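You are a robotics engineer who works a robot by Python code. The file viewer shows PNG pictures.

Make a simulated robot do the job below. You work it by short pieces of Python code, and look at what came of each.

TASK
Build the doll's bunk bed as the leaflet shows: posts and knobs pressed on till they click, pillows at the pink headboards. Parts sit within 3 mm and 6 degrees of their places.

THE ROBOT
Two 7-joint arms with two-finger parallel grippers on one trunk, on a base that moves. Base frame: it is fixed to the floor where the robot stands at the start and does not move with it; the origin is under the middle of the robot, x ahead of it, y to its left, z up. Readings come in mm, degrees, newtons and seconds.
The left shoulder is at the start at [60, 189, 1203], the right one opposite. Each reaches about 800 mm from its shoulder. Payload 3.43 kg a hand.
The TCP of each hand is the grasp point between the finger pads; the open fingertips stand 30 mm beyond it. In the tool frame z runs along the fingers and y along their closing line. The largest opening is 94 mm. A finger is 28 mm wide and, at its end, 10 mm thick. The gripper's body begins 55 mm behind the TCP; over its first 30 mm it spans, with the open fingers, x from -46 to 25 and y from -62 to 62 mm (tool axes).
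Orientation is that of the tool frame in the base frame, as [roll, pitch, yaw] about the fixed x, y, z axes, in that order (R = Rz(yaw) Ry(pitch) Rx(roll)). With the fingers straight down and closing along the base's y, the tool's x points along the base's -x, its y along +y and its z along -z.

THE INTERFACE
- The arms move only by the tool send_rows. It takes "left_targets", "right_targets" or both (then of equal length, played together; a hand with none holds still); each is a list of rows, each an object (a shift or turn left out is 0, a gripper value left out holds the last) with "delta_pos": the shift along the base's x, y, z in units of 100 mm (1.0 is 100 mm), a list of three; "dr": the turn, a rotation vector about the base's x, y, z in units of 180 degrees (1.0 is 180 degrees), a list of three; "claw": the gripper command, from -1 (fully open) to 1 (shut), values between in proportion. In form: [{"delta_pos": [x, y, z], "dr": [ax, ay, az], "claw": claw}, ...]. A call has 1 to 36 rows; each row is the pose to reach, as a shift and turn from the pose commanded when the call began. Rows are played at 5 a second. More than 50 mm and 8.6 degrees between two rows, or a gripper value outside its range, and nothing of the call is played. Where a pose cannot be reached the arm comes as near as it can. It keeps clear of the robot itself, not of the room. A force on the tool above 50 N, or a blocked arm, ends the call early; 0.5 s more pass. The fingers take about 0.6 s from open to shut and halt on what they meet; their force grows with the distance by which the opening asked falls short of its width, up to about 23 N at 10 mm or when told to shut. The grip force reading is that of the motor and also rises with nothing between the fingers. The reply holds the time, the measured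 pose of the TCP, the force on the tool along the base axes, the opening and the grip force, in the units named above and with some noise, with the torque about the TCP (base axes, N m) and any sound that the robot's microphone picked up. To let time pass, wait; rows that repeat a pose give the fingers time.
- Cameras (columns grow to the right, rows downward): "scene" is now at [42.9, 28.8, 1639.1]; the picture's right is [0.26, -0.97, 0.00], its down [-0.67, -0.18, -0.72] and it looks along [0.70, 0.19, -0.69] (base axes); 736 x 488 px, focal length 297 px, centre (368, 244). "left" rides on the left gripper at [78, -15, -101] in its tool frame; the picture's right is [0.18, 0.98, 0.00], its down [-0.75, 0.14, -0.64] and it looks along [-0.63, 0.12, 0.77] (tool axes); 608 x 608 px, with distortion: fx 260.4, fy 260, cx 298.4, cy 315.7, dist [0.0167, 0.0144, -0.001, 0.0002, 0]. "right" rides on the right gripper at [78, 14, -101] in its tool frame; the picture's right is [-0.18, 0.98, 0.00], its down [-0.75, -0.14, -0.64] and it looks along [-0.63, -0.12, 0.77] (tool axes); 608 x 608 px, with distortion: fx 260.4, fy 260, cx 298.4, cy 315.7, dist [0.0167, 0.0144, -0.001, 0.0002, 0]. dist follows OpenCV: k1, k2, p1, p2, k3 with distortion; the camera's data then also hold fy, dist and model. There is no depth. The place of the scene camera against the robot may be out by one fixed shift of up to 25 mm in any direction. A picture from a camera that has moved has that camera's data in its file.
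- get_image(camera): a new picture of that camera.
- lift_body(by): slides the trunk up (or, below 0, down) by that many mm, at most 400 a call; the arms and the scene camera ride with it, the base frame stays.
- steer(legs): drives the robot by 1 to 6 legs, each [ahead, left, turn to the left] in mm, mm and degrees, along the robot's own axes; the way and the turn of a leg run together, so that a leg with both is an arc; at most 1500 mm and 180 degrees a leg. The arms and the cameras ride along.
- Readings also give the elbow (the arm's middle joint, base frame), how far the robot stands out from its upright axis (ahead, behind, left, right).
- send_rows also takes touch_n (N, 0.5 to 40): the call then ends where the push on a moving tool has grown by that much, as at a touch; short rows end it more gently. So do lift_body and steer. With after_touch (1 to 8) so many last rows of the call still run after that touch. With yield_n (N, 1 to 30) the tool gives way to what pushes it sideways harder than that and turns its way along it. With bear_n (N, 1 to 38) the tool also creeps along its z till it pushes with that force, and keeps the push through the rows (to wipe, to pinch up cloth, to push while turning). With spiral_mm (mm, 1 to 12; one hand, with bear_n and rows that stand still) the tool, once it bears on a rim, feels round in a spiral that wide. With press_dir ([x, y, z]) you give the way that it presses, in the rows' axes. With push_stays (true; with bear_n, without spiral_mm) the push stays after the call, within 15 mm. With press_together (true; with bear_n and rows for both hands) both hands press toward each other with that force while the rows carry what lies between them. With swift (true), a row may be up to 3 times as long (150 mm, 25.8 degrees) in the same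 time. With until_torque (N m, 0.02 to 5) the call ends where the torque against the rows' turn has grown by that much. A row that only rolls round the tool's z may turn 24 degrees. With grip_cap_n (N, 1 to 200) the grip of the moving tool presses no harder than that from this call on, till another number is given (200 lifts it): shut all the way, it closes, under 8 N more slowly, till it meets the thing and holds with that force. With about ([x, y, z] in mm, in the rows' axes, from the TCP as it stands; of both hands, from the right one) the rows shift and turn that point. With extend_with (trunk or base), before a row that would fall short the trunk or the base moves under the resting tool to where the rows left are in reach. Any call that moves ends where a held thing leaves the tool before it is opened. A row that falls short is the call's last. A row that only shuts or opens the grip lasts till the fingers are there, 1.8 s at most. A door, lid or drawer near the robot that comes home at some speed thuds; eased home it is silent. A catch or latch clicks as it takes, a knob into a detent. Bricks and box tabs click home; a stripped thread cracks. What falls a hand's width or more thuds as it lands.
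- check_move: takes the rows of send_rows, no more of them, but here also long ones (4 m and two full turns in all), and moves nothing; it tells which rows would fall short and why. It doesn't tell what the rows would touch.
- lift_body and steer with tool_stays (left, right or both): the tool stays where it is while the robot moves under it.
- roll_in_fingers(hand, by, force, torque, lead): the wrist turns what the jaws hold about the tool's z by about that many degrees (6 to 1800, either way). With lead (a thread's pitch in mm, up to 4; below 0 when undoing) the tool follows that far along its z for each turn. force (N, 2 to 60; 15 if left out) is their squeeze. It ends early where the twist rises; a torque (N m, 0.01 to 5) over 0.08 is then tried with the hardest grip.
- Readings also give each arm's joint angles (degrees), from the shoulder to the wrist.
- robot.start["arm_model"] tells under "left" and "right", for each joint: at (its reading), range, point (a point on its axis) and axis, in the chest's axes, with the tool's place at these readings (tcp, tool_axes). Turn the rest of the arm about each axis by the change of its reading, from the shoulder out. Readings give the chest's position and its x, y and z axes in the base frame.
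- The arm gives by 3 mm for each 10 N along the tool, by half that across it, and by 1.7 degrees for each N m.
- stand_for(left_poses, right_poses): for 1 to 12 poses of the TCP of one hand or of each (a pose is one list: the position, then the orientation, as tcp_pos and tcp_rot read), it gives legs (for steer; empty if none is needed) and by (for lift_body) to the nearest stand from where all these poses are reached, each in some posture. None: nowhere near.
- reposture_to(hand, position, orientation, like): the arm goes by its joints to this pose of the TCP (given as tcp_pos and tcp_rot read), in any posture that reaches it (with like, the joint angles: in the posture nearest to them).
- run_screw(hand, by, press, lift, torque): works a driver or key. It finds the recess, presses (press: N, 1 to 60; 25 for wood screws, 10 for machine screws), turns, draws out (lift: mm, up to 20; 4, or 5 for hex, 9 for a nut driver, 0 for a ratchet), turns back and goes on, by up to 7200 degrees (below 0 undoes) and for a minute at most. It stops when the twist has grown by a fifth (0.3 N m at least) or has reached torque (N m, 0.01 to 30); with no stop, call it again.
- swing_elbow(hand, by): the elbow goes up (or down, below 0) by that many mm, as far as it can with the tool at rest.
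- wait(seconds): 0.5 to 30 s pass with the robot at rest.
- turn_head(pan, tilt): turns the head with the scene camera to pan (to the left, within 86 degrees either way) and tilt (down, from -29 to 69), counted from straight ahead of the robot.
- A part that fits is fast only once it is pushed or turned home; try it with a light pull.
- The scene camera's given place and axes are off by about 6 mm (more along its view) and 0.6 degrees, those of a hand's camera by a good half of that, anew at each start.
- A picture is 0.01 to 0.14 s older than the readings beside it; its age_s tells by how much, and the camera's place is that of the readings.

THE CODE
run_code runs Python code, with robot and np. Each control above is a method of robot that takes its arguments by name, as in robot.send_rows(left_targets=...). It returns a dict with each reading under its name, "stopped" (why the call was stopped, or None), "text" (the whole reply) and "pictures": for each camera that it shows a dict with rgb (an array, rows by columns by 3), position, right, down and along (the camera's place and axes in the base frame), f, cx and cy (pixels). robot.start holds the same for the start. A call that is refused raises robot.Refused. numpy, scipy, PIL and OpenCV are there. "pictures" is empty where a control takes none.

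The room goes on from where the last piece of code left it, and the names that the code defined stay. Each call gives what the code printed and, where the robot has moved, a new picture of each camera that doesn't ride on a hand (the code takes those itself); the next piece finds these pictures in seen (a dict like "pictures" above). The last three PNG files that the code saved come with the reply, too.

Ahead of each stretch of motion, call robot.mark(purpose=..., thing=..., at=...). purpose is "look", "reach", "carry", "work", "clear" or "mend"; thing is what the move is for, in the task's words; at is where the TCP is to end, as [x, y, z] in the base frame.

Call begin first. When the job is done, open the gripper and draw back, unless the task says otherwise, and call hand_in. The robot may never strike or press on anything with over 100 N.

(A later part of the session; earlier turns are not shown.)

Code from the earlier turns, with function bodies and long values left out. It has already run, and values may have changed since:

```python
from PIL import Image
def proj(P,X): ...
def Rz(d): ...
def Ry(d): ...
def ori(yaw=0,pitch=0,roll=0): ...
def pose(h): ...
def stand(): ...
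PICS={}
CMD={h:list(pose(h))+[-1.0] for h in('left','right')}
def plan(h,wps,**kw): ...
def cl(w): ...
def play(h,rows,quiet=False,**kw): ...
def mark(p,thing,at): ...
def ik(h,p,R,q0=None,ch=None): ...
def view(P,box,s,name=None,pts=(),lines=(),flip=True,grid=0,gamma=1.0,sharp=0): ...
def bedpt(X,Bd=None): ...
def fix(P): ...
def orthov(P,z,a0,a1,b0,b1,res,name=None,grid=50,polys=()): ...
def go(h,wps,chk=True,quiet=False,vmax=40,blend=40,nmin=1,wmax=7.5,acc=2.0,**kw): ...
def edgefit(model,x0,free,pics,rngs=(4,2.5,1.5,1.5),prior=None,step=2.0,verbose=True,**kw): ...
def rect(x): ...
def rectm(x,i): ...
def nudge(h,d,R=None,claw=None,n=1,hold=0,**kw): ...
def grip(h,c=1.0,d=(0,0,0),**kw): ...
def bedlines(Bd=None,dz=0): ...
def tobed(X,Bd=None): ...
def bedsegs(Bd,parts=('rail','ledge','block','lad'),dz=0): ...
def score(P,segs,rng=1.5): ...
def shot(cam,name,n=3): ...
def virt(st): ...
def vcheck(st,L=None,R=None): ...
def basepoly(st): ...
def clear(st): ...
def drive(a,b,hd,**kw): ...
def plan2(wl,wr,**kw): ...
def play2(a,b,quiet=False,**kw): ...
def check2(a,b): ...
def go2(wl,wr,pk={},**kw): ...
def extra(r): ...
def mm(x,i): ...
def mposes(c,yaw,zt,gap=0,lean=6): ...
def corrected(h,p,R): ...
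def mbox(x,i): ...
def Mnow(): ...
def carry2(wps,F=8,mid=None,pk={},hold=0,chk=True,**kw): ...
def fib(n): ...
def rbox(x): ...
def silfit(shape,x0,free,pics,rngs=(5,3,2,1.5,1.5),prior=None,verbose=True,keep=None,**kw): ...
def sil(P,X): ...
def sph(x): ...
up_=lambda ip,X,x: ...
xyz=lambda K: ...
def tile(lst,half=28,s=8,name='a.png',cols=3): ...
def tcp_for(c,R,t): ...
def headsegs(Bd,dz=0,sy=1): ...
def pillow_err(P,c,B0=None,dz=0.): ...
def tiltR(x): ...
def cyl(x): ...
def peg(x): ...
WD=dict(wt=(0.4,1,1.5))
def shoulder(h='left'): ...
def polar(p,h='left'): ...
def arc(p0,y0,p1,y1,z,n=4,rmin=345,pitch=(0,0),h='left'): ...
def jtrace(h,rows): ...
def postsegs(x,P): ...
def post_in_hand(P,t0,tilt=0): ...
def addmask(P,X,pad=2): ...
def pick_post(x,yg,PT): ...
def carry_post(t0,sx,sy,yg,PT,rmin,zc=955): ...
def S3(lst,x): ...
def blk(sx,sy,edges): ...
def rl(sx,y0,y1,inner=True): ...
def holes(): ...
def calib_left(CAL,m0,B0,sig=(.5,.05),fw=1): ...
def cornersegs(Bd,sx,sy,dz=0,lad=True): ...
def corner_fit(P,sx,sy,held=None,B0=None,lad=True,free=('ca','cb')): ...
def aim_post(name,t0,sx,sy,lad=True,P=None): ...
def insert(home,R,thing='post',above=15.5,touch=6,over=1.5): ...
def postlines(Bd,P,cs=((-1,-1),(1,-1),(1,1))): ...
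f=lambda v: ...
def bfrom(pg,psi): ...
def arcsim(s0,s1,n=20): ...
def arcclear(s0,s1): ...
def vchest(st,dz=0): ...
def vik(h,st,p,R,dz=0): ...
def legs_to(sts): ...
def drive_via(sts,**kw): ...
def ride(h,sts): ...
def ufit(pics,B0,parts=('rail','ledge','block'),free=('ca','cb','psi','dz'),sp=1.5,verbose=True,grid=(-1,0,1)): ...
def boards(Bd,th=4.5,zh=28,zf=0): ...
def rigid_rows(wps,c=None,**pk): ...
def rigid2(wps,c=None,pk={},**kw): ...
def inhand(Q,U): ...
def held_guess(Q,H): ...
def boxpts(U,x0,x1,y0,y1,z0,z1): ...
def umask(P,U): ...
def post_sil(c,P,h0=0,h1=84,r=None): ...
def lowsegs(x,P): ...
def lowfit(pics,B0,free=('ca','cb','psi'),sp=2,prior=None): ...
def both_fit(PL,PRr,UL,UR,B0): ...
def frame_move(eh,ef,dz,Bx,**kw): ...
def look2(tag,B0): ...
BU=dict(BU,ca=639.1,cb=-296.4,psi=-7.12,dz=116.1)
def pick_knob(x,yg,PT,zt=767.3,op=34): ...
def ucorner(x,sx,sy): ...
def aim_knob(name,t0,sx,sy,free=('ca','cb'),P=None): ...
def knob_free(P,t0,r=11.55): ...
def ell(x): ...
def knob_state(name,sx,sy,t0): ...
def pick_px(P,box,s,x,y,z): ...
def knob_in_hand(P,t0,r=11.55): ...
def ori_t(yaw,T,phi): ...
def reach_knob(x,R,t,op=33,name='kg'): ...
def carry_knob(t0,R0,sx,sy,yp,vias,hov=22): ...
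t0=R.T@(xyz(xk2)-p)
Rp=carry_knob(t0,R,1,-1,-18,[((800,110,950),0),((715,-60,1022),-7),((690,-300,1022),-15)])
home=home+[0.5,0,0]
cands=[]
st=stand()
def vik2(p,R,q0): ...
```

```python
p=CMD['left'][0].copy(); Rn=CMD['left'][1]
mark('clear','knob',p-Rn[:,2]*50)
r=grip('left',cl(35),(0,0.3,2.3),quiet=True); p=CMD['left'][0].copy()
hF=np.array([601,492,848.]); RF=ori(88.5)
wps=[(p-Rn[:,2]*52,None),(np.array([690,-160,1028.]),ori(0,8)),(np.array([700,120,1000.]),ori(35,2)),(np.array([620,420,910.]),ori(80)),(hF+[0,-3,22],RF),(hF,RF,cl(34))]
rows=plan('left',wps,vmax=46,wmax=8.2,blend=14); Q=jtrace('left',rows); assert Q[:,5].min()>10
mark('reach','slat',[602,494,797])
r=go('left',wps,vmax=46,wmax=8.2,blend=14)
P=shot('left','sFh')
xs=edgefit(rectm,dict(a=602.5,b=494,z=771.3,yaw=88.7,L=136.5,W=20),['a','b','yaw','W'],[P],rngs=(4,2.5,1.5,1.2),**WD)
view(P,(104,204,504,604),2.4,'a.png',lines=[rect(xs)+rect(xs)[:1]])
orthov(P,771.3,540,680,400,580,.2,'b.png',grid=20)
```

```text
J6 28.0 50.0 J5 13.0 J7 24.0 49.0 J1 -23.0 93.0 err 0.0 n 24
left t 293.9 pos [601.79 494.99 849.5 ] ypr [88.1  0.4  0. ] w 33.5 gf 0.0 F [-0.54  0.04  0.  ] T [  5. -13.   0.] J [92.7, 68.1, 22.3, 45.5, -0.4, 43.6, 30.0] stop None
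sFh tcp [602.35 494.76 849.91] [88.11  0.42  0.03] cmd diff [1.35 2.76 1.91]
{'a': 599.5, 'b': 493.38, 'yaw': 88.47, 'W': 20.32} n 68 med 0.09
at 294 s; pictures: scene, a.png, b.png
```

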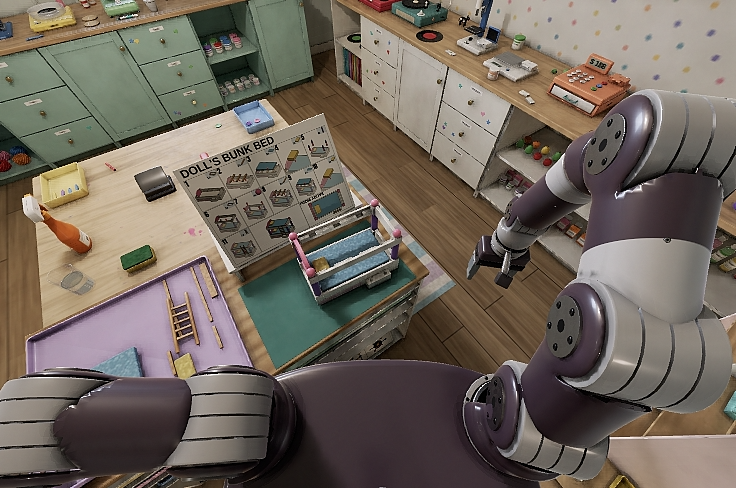

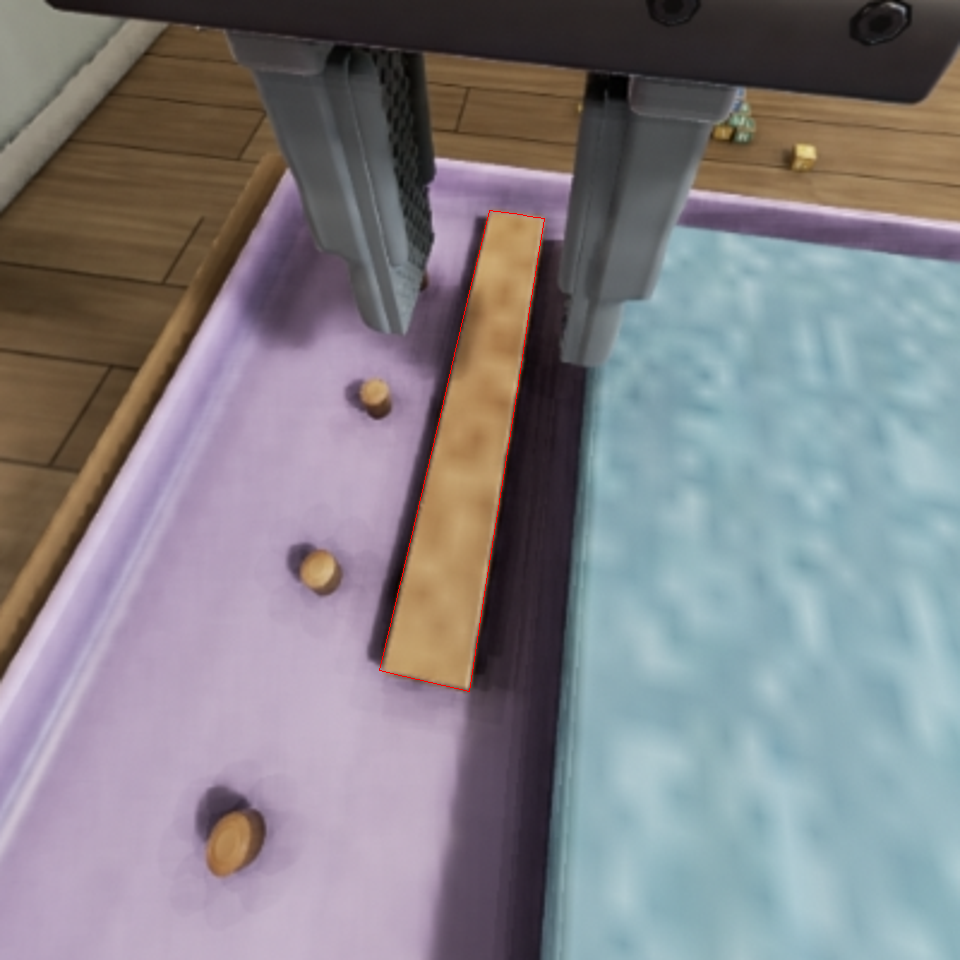

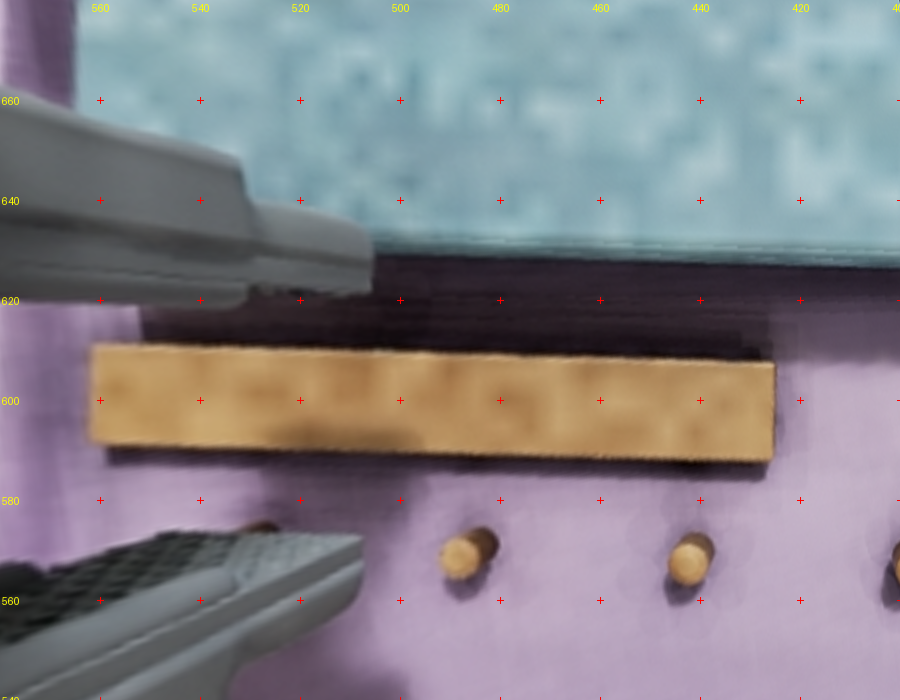

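```python
RF=ori_t(88.5,6,-1.5); print(RF[:,1],RF[:,2]); op=26.
u=Rz(88.5)[:,0]; w=Rz(-1.5)[:,0]
c=np.array([xs['a'],xs['b'],0])+u*14
far_tip=c+w*(10.2+1.4)+[0,0,768.9]      # inner edge of the far fingertip at the grip
gF=far_tip+RF[:,1]*op/2-30*RF[:,2]; print(gF,'near tip',gF+RF[:,1]*op/2+30*RF[:,2])
pre=gF-9*RF[:,2]
pc,Rc=corrected('left',pre,RF); pc=pre+0.6*(pc-pre)
r=go('left',[(pc-RF[:,2]*20,Rc,cl(op)),(pc,Rc,cl(op))],vmax=15,blend=8)
P=shot('left','sFg')
xs2=edgefit(rectm,dict(xs),['a','b','yaw','W'],[P],rngs=(3,2,1.5,1.2),**WD); p,R=P['tcpc']
print('slat shift',xyz(xs2)-xyz(xs),'tcp err',p-pre, 'rel',p-pre-(xyz(xs2)-xyz(xs)))
view(P,(174,244,474,544),3.2,'a.png',lines=[rect(xs2)+rect(xs2)[:1]])
```

```text
[-0.99  0.03 -0.1 ] [ 0.1  -0.   -0.99]
[595.4  507.49 797.38] near tip [585.61 507.75 766.18]
left t 295.2 pos [595.24 508.13 805.6 ] ypr [88.5 -0.1 -5.5] w 26.2 gf 0.1 F [-0.23  0.22  0.4 ] T [-49.  13. -20.] J [96.2, 77.2, 20.2, 39.4, 7.6, 41.0, 21.1] stop None
sFg tcp [595.49 508.28 805.43] [88.51 -0.13 -5.51] cmd diff [1.84 2.42 0.25]
{'a': 600.44, 'b': 496.1, 'yaw': 88.45, 'W': 20.32} n 46 med 0.07
slat shift [0.94 2.71 0.  ] tcp err [ 1.03  0.76 -0.9 ] rel [ 0.09 -1.96 -0.9 ]
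at 295 s; pictures: scene, a.png
```

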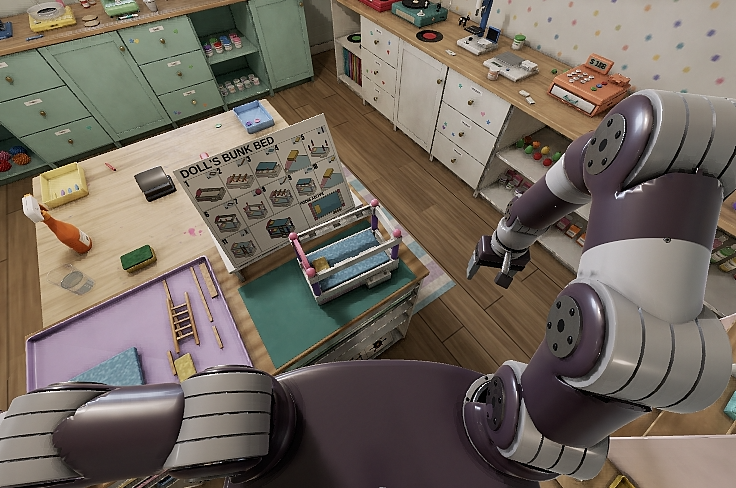

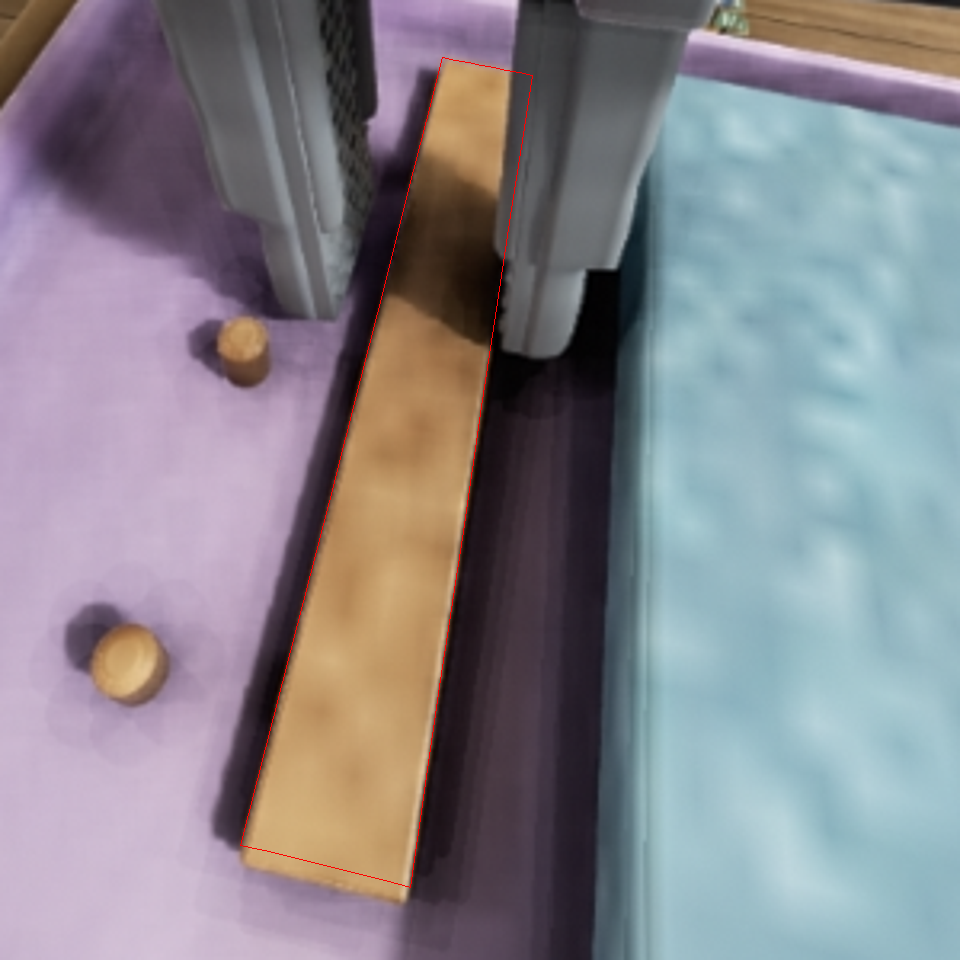

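```python
d=RF[:,2]*8.1
rows=[(CMD['left'][0]+d*k/3,CMD['left'][1],cl(op)) for k in(1,2,3)]
r=play('left',rows,touch_n=3.5)
p=pose('left')[0]; print(p-gF)
if p[2]<gF[2]+1.3:
    r=grip('left',1.0,(0.8,0,0))
P=shot('left','sFc'); view(P,(174,244,474,544),3.2,'a.png',gamma=.8)
```

```text
left t 296.3 pos [595.44 506.93 798.3 ] ypr [88.5 -0.  -5.5] w 26.2 gf 0.2 F [0.75 0.41 0.7 ] T [-9. 27. 10.] J [96.1, 78.6, 19.9, 38.5, 7.6, 40.7, 21.2] stop None
[ 0.04 -0.56  0.92]
left t 297.1 pos [595.57 506.75 798.3 ] ypr [88.6 -0.2 -5.7] w 19.0 gf 23.0 F [-0.76 -0.19  3.9 ] T [-45.  22.  10.] J [96.2, 78.8, 19.7, 38.3, 7.9, 41.0, 21.0] stop None
sFc tcp [595.85 506.93 797.87] [88.64 -0.16 -5.66] cmd diff [0.56 1.09 0.75]
at 297 s; pictures: scene, a.png
```

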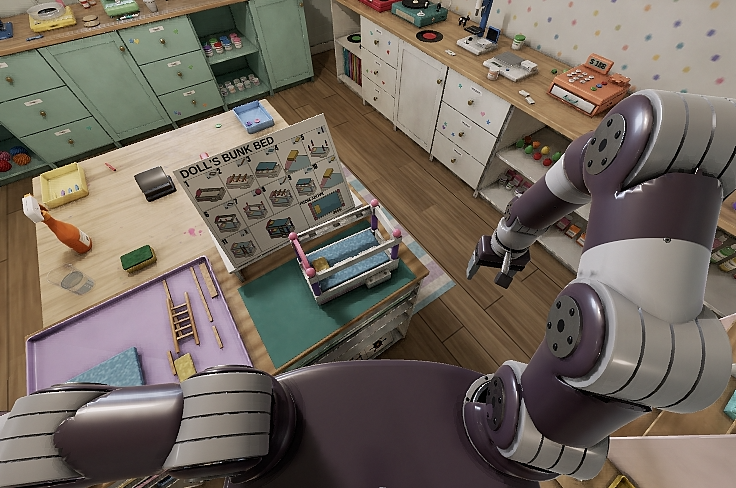

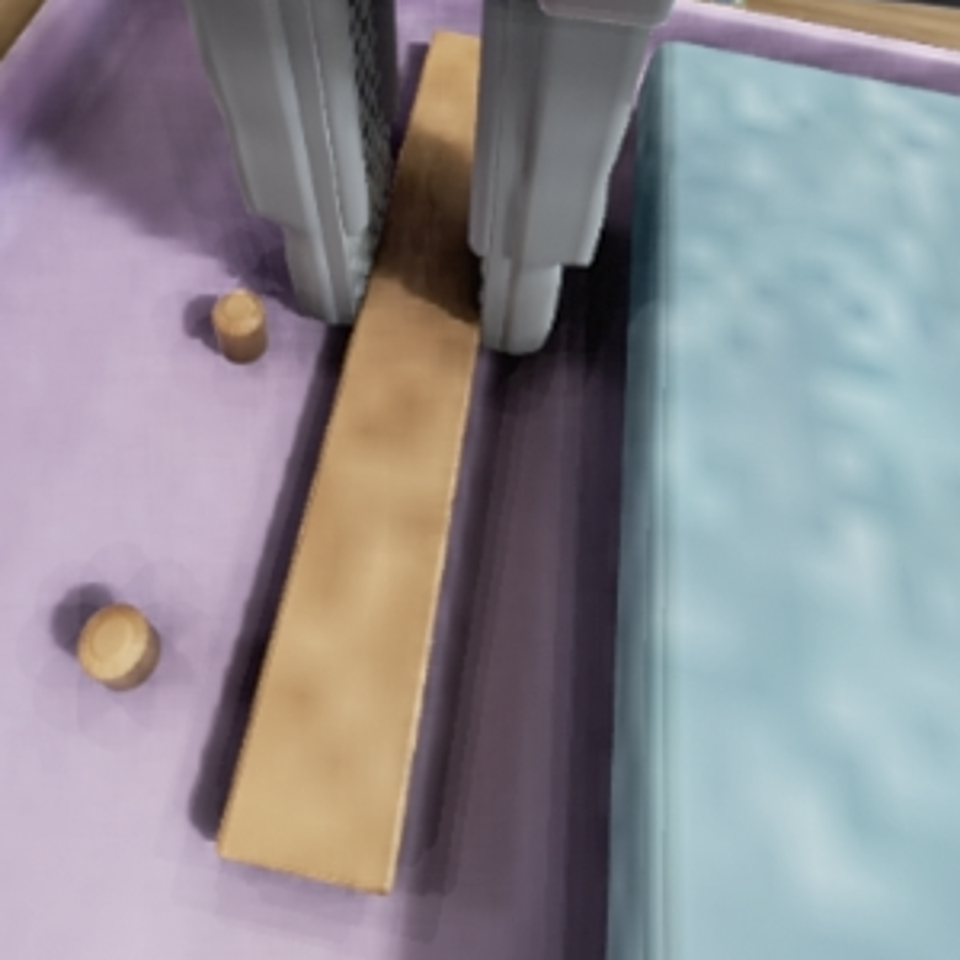

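```python
def slat_tool(P,t0,tp0=0.,fz=False):
    """fit the held slat's top face; t0 = its centre in the tool frame"""
    p,R=P['tcpc']; best=None
    def model(x,i):
        Rr=R@Rz(x['yw'])@Ry(x['tp']); c=p+R@np.array([x['x'],x['y'],x['z']])
        cs=[c+Rr@np.array([sx*136.5/2,sy*x['W']/2,0]) for sx,sy in[(1,1),(-1,1),(-1,-1),(1,-1)]]
        S=[]
        for k in range(4):
            A,B=cs[k],cs[(k+1)%4]; n=3 if k%2==0 else 1
            S+=[(A+(B-A)*j/n,A+(B-A)*(j+1)/n) for j in range(n)]
        return S
    for dx in(-3,-1.5,0,1.5,3):
        x0=dict(x=t0[0]+dx,y=t0[1],z=t0[2],yw=0.,tp=tp0,W=20.3)
        x=edgefit(model,x0,['x','y','yw','tp','W'],[P],rngs=(2.5,1.5,1.2),prior=dict(tp=1.0,W=.15),verbose=False,step=1.2,**WD)
        sc=score(P,model(x,0))
        if best is None or sc>best[0]: best=(sc,x)
    x=best[1]; print('slat',round(best[0]),{k:round(v,2) for k,v in x.items()})
    Rr=R@Rz(x['yw'])@Ry(x['tp']); c=p+R@np.array([x['x'],x['y'],x['z']])
    return x,c+Rr[:,0]*68.25,c-Rr[:,0]*68.25,model(x,0)
xF,ne,fe,S_=slat_tool(P,[13,0,26.6]); print(ne,fe)
view(P,(174,244,474,544),3.2,'b.png',gamma=.8,lines=[list(s) for s in S_])
tF=np.array([xF['x'],0,26.6])
p=CMD['left'][0].copy(); Rp=ori(BU['psi']); tg=bedpt([0,0,943.8],BU)-Rp@tF
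wps=[(p-RF[:,2]*48,None),(np.array([660,300,940.]),ori(58)),(np.array([700,20,1015.]),ori(20)),(np.array([665,-230,1018.]),ori(-3)),(np.r_[tg[:2],1008],Rp),(tg,None)]
rows=plan('left',wps,vmax=45,wmax=8.2,blend=22); Q=jtrace('left',rows); assert Q[:,5].min()>10
mark('carry','slat',tg-[0,0,21]); r=go('left',wps,vmax=45,wmax=8.2,blend=22)
P=shot('left','sFa')
view(P,(104,204,504,604),2.4,'a.png',gamma=.8,lines=bedlines(BU,BU['dz']))
```

```text
slat 100 {'x': 13.15, 'y': 0.02, 'z': 26.6, 'yw': -0.01, 'tp': -1.62, 'W': 20.38}
[596.72 425.42 769.72] [599.56 561.85 773.16]
J6 28.0 46.0 J5 8.0 J7 18.0 40.0 J1 -13.0 96.0 err 0.0 n 23
left t 302.9 pos [ 653.35 -298.12  969.  ] ypr [-7.2  0.4  0.4] w 19.0 gf 22.8 F [-0.45 -0.01  0.3 ] T [-22. -23. -10.] J [-13.0, 39.4, 31.2, 65.6, -0.8, 43.6, 40.9] stop None
sFa tcp [ 653.7  -298.31  968.72] [-7.19  0.43  0.38] cmd diff [ 1.55 -0.28 -1.68]
at 303 s; pictures: scene, b.png, a.png
```

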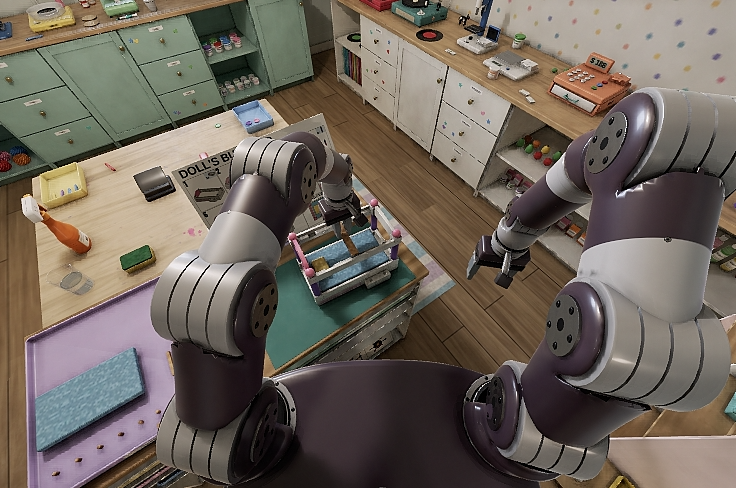

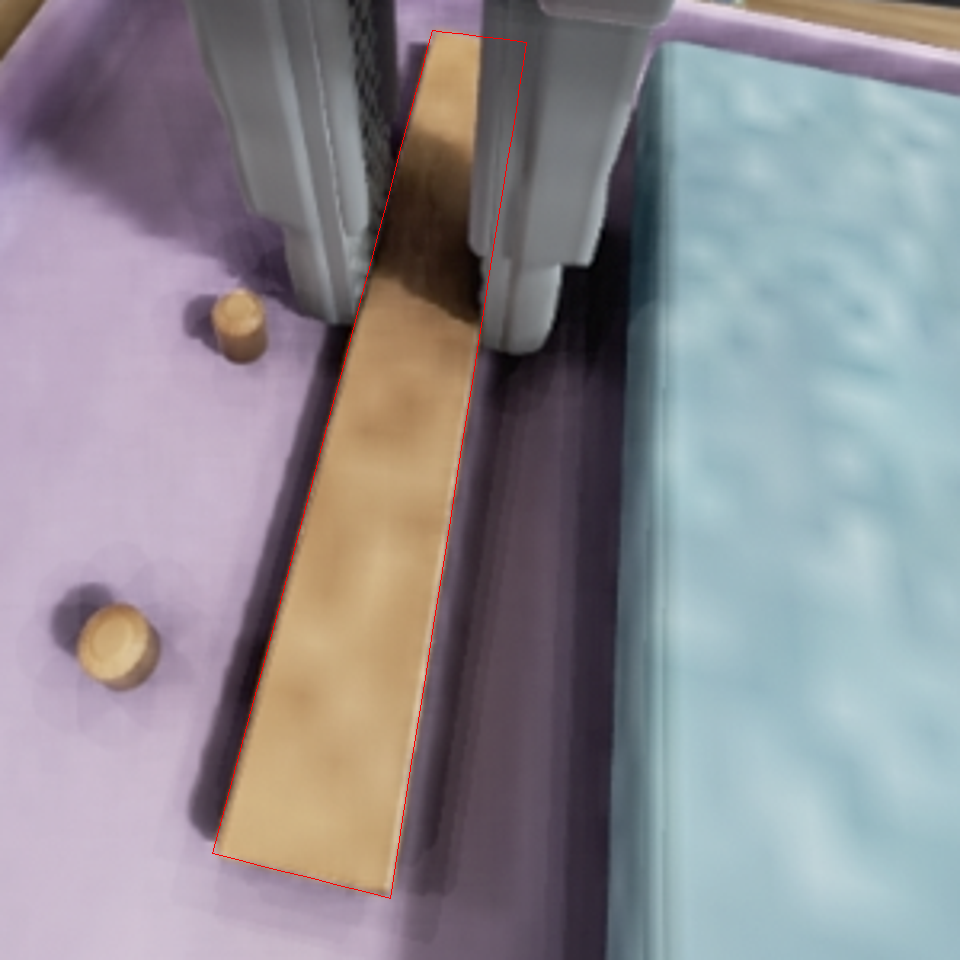

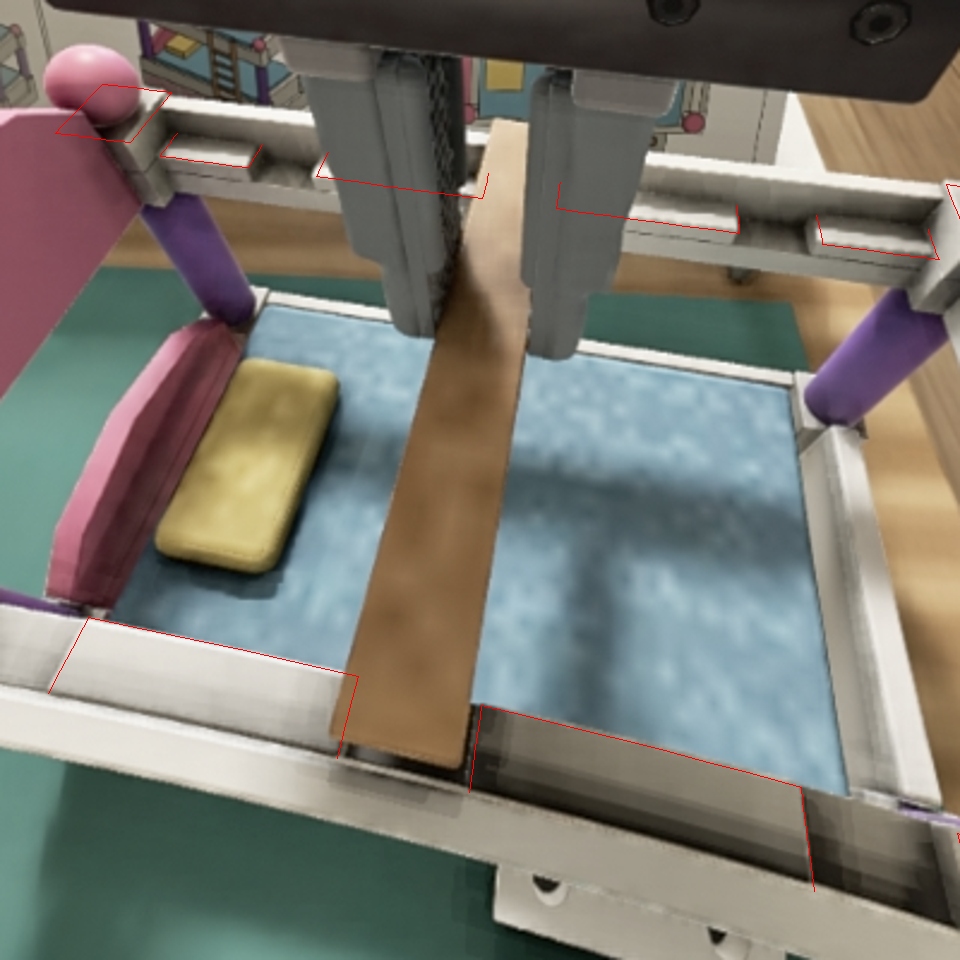

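```python
def aim_slat(P,t0,Y,tp0=0.,B0=None):
    x,ne,fe,S_=slat_tool(P,t0,tp0); Q=addmask(P,np.array([s[0] for s in S_]+[s[0]-[0,0,5] for s in S_]))
    U=ufit([Q],B0 or BU,parts=('rail','ledge'),free=('ca','cb','psi','dz'))
    n_,f_=tobed(ne,U),tobed(fe,U); print('near end',n_-[-68.25,Y,U['zr']+U['dz']],'far end',f_-[68.25,Y,U['zr']+U['dz']])
    u,v=607-proj(P,ne); i1=view(P,(int(u)-55,int(v)-50,int(u)+55,int(v)+35),8,gamma=.8,lines=[list(s) for s in S_+bedsegs(U,('rail','ledge'),U['dz'])])
    u,v=607-proj(P,fe); i2=view(P,(int(u)-40,int(v)-25,int(u)+40,int(v)+60),8,gamma=.8,lines=[list(s) for s in S_+bedsegs(U,('rail','ledge'),U['dz'])])
    im=Image.new('RGB',(i1.width+i2.width,i1.height)); im.paste(i1,(0,0)); im.paste(i2,(i1.width,0)); im.save('a.png')
    return x,U,n_-[-68.25,Y,0],f_-[68.25,Y,0]
x,U,en,ef=aim_slat(P,tF,0,tp0=0)
```

```text
slat 99 {'x': 13.28, 'y': 0.12, 'z': np.float64(26.6), 'yw': 0.1, 'tp': -2.03, 'W': 20.06}
[207, 203, 199, 172, 168, 155, 141, 133, 83] {'ca': 639.46, 'cb': -295.73, 'psi': -6.77, 'dz': 116.83}
near end [1.44 0.15 4.76] far end [ 1.31 -1.12 10.63]
at 303 s; pictures: a.png
```

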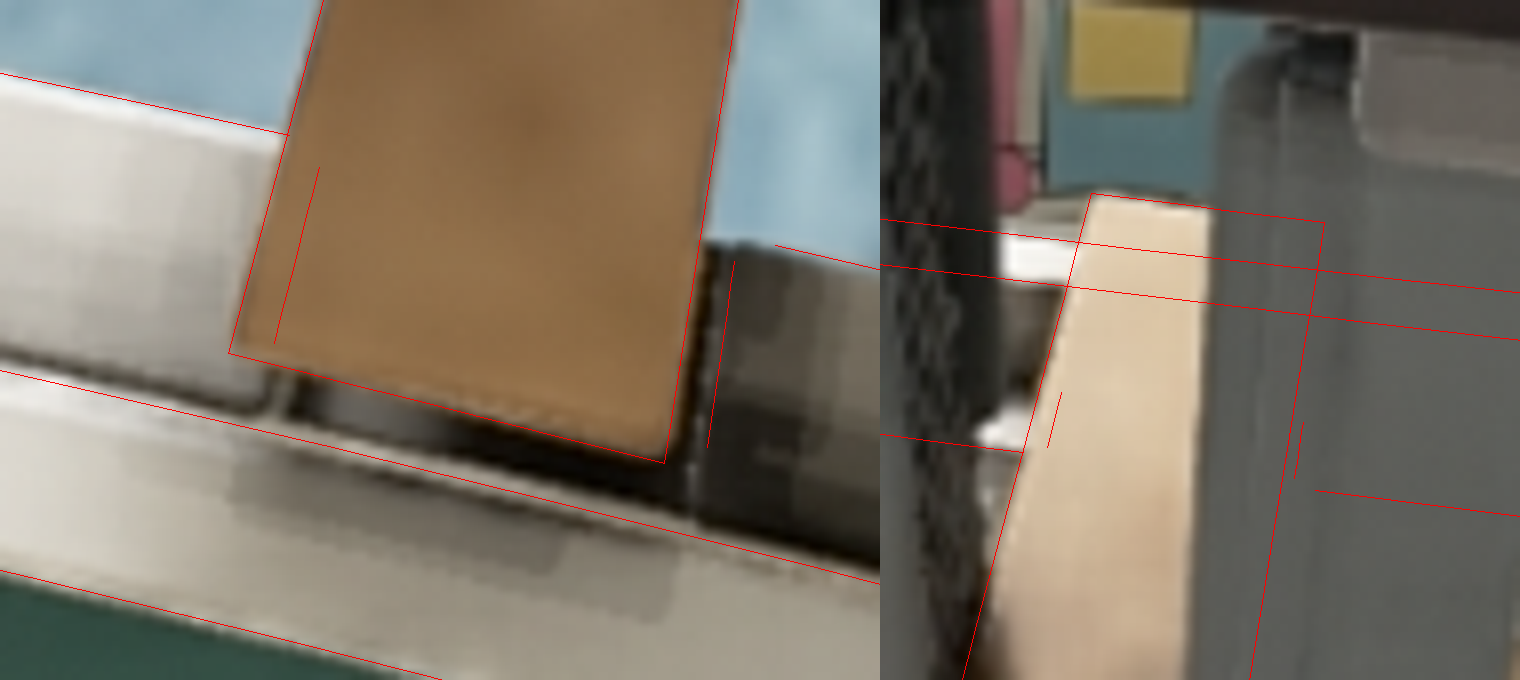

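```python
def fix_slat(en,ef,U,dyaw=None,dz=0):
    m=(en+ef)/2; dy=np.degrees((en[1]-ef[1])/136.5) if dyaw is None else dyaw
    d=Rz(U['psi'])@np.array([-en[0],-m[1],dz]); p0=pose('left')[0]
    r=nudge('left',d,R=Rz(dy)@CMD['left'][1],n=2); print('wanted',d,'got',pose('left')[0]-p0)
fix_slat(en,ef*[1,.7,1],U,0.3)
P=shot('left','sFb'); x,U,en,ef=aim_slat(P,tF,0,B0=U)
```

```text
left t 303.6 pos [ 652.89 -297.68  971.8 ] ypr [-7.2  0.5  0.4] w 19.0 gf 23.1 F [-0.23  0.67  0.2 ] T [ 9. 18. 20.] J [-13.0, 38.9, 31.3, 66.0, -0.8, 43.6, 40.9] stop None
wanted [-1.39  0.48  0.  ] got [-0.45  0.44  2.8 ]
sFb tcp [ 652.75 -297.54  971.23] [-7.23  0.45  0.39] cmd diff [1.99 0.01 0.83]
slat 98 {'x': 13.28, 'y': 0.12, 'z': np.float64(26.6), 'yw': 0.12, 'tp': -2.07, 'W': 20.05}
[221, 220, 220, 174, 173, 166, 135, 135, 111] {'ca': 639.03, 'cb': -295.65, 'psi': -6.81, 'dz': 117.96}
near end [0.85 0.81 6.07] far end [ 0.71 -0.52 12.06]
at 304 s; pictures: scene, a.png
```

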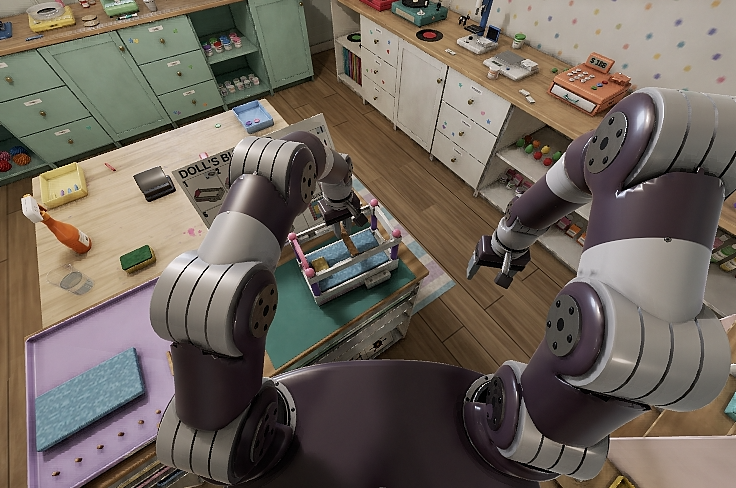

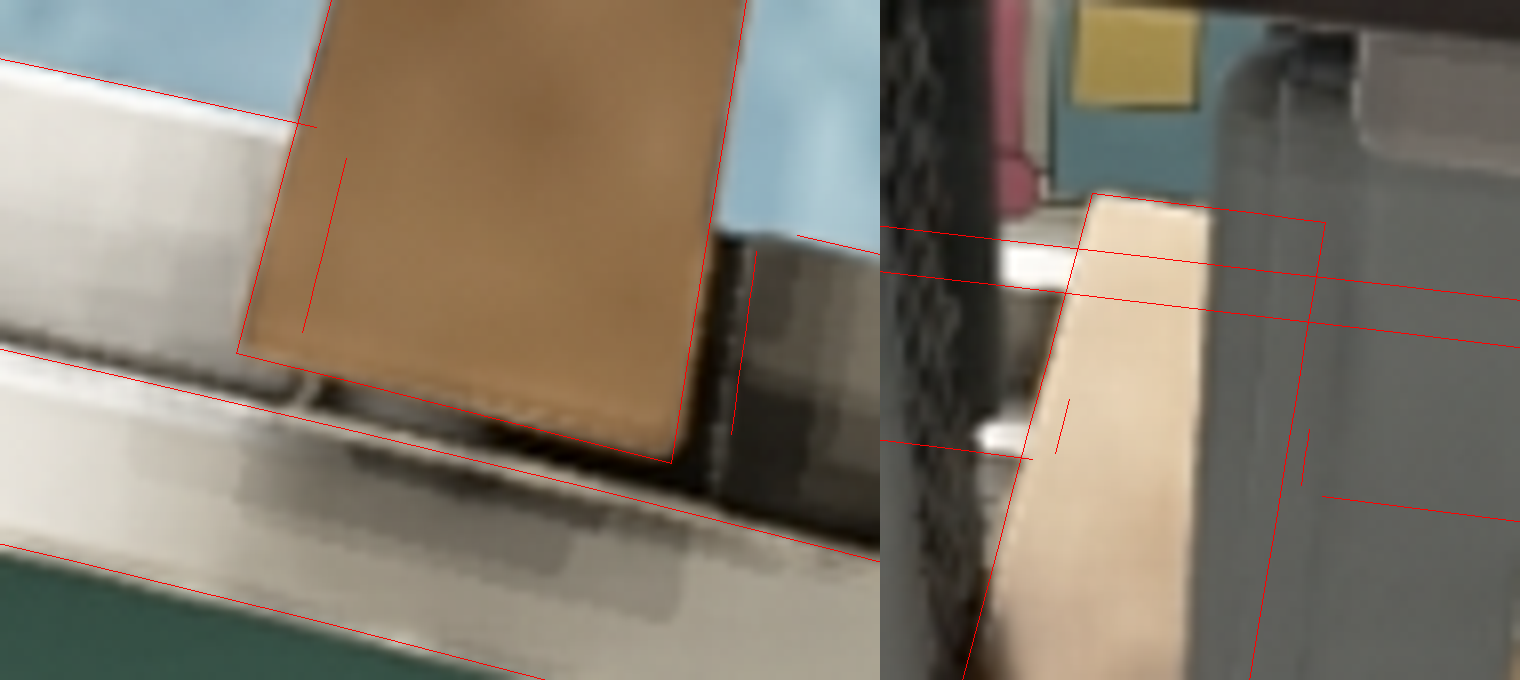

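```python
p0=pose('left')[0]; pc,Rc=CMD['left'][:2]; Rn=Rz(0.3)@Rc
rows=[(pc+np.array([-0.8,-0.1,-z]),Rn,1.) for z in(2.5,6,9.5,13)]
r=play('left',rows,touch_n=3); print(pose('left')[0]-p0)
P=shot('left','sFd'); x,U,en,ef=aim_slat(P,tF,0,B0=U)
```

```text
left t 304.9 pos [ 651.45 -296.76  964.7 ] ypr [-7.1  0.7  0.4] w 19.0 gf 23.0 F [ 0.3   0.63 -0.1 ] T [  9.  18. -10.] J [-13.1, 39.3, 31.5, 65.9, -1.0, 42.9, 41.0] stop stopped in row 4 (left hand): the force on the tool changed by as much as was asked; the commanded pose now lies on the row's line, as far along as the tool got
  >> stopped in row 4 (left hand): the force on the tool changed by as much as was asked; the commanded pose now lies on the row's line, as far along as the tool got
[-1.45  0.92 -7.1 ]
sFd tcp [ 651.9  -297.11  964.63] [-7.18  0.61  0.39] cmd diff [ 0.45 -0.35 -0.07]
slat 99 {'x': 13.28, 'y': 0.09, 'z': np.float64(26.6), 'yw': -0.16, 'tp': -4.03, 'W': 19.91}
[221, 221, 210, 166, 161, 105, 79, 78, 77] {'ca': 638.36, 'cb': -295.39, 'psi': -6.74, 'dz': 115.9}
near end [ 0.88  0.63 -1.03] far end [ 0.43 -0.11 10.02]
at 305 s; pictures: scene, a.png
```

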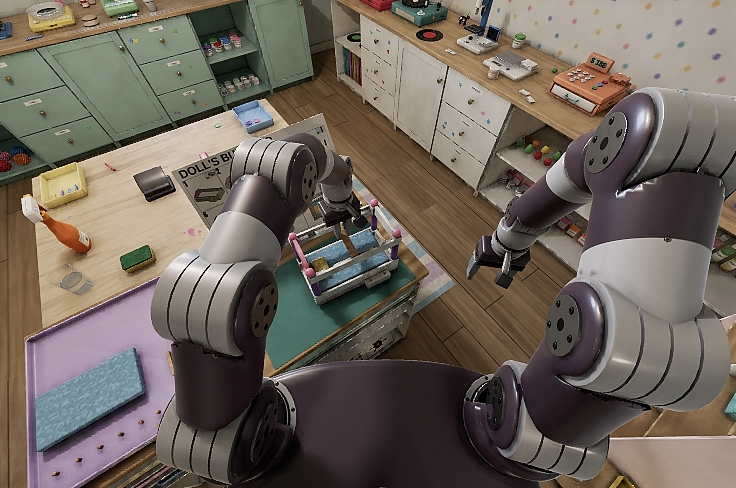

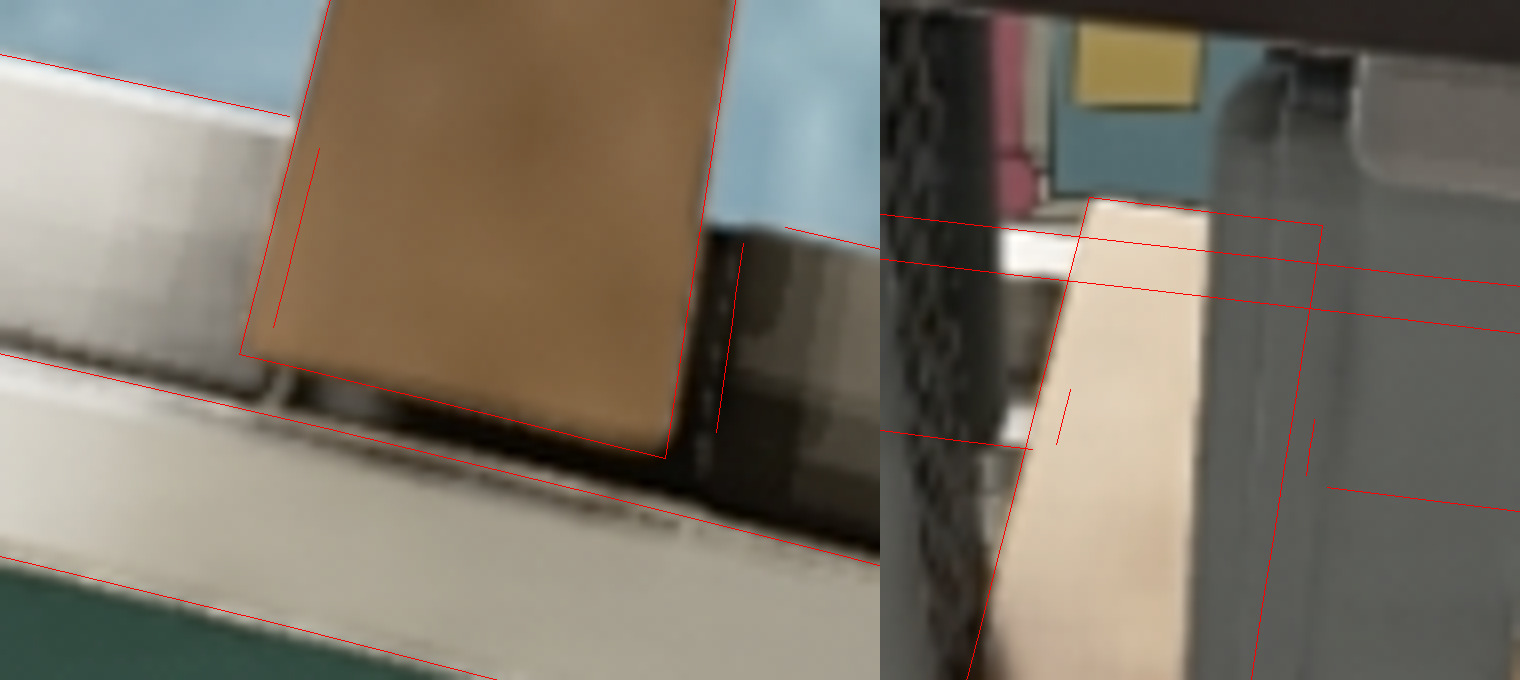

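```python
p0=pose('left')[0]; pc,Rc=CMD['left'][:2]
rows=[(pc+np.array(d),Rc,1.) for d in([-1.0,0,0.3],[-1.8,-0.1,0],[-1.8,-0.1,-3],[-1.8,-0.1,-6],[-1.8,-0.1,-8])]
r=play('left',rows,touch_n=3.5); print(pose('left')[0]-p0)
P=shot('left','sFe'); x,U,en,ef=aim_slat(P,tF,0,tp0=-3,B0=U)
```

```text
left t 306.2 pos [ 650.56 -297.45  957.6 ] ypr [-6.7  0.1  0.7] w 19.0 gf 23.0 F [ 0.67 -0.21  0.1 ] T [ -9.   4. -10.] J [-13.2, 40.4, 31.7, 65.5, -0.8, 42.7, 41.5] stop None
[-0.88 -0.68 -7.1 ]
sFe tcp [ 650.3  -297.46  957.21] [-6.77  0.08  0.69] cmd diff [ 0.65 -0.6   0.51]
slat 97 {'x': 13.22, 'y': 0.17, 'z': np.float64(26.6), 'yw': -0.19, 'tp': -3.26, 'W': 19.84}
[192, 192, 185, 144, 139, 138, 113, 72, 67] {'ca': 638.12, 'cb': -296.14, 'psi': -7.05, 'dz': 116.22}
near end [-0.81  0.1  -7.1 ] far end [-1.05  1.11  0.86]
at 306 s; pictures: scene, a.png
```

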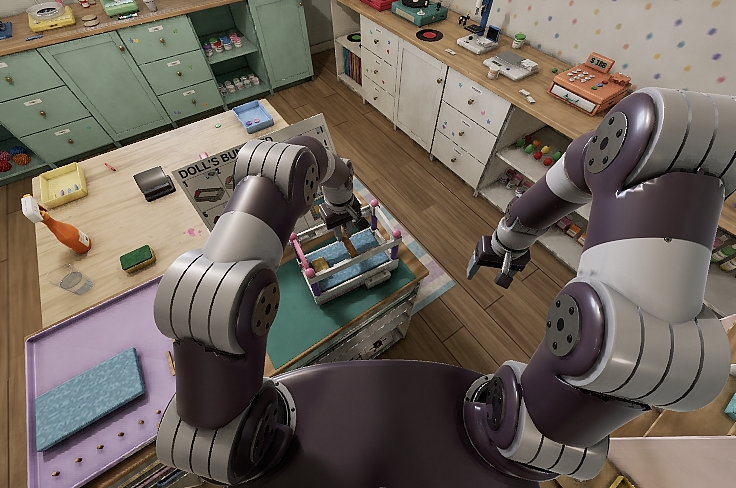

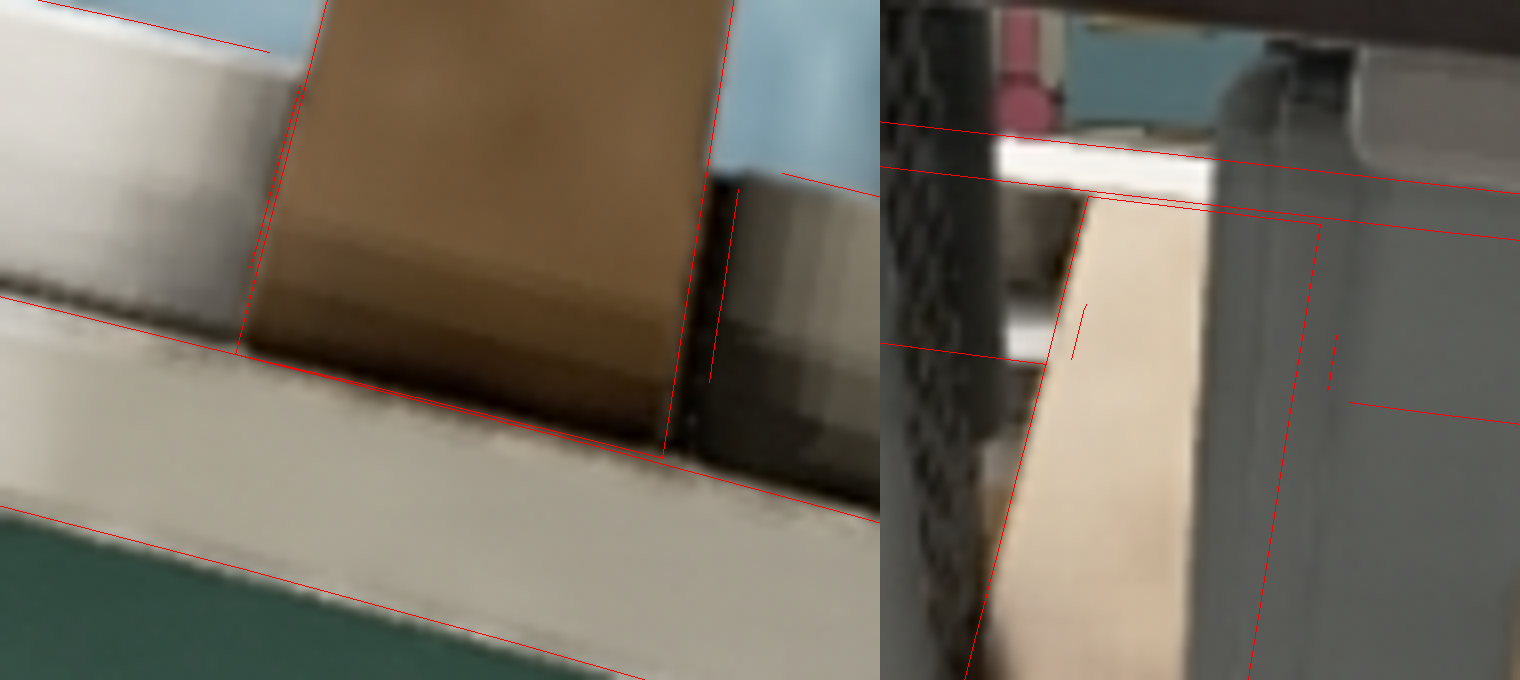

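```python
p0=pose('left')[0]; pc,Rc=CMD['left'][:2]; Rn=Rz(-0.15)@Rc
rows=[(pc+np.array(d),Rn,1.) for d in([0.2,-0.5,-2],[0.2,-0.5,-4.5],[0.2,-0.5,-7],[0.2,-0.5,-9.3])]
r=play('left',rows,touch_n=4); print(pose('left')[0]-p0)
P=shot('left','sFf'); x,U,en,ef=aim_slat(P,tF,0,tp0=-2,B0=U)
```

```text
left t 307.9 pos [ 649.87 -298.67  948.  ] ypr [-7.  -0.   0.5] w 19.0 gf 23.2 F [ 2.11 -0.24 -1.  ] T [ 19. -76. -40.] J [-13.3, 41.5, 31.8, 64.9, -0.7, 41.9, 41.2] stop stopped in row 4 (left hand): the force on the tool changed by as much as was asked; the commanded pose now lies on the row's line, as far along as the tool got
  >> stopped in row 4 (left hand): the force on the tool changed by as much as was asked; the commanded pose now lies on the row's line, as far along as the tool got
[-0.7  -1.22 -9.6 ]
sFf tcp [ 649.97 -298.4   947.98] [-6.96  0.01  0.5 ] cmd diff [ 0.11  0.27 -0.02]
slat 94 {'x': 13.06, 'y': 0.22, 'z': np.float64(26.6), 'yw': 0.22, 'tp': -1.53, 'W': 20.14}
[167, 166, 160, 111, 110, 107, 102, 90, 60] {'ca': 638.07, 'cb': -295.97, 'psi': -6.99, 'dz': 115.28}
near end [ -0.92  -0.27 -13.23] far end [-0.97 -0.75 -9.57]
at 308 s; pictures: scene, a.png
```

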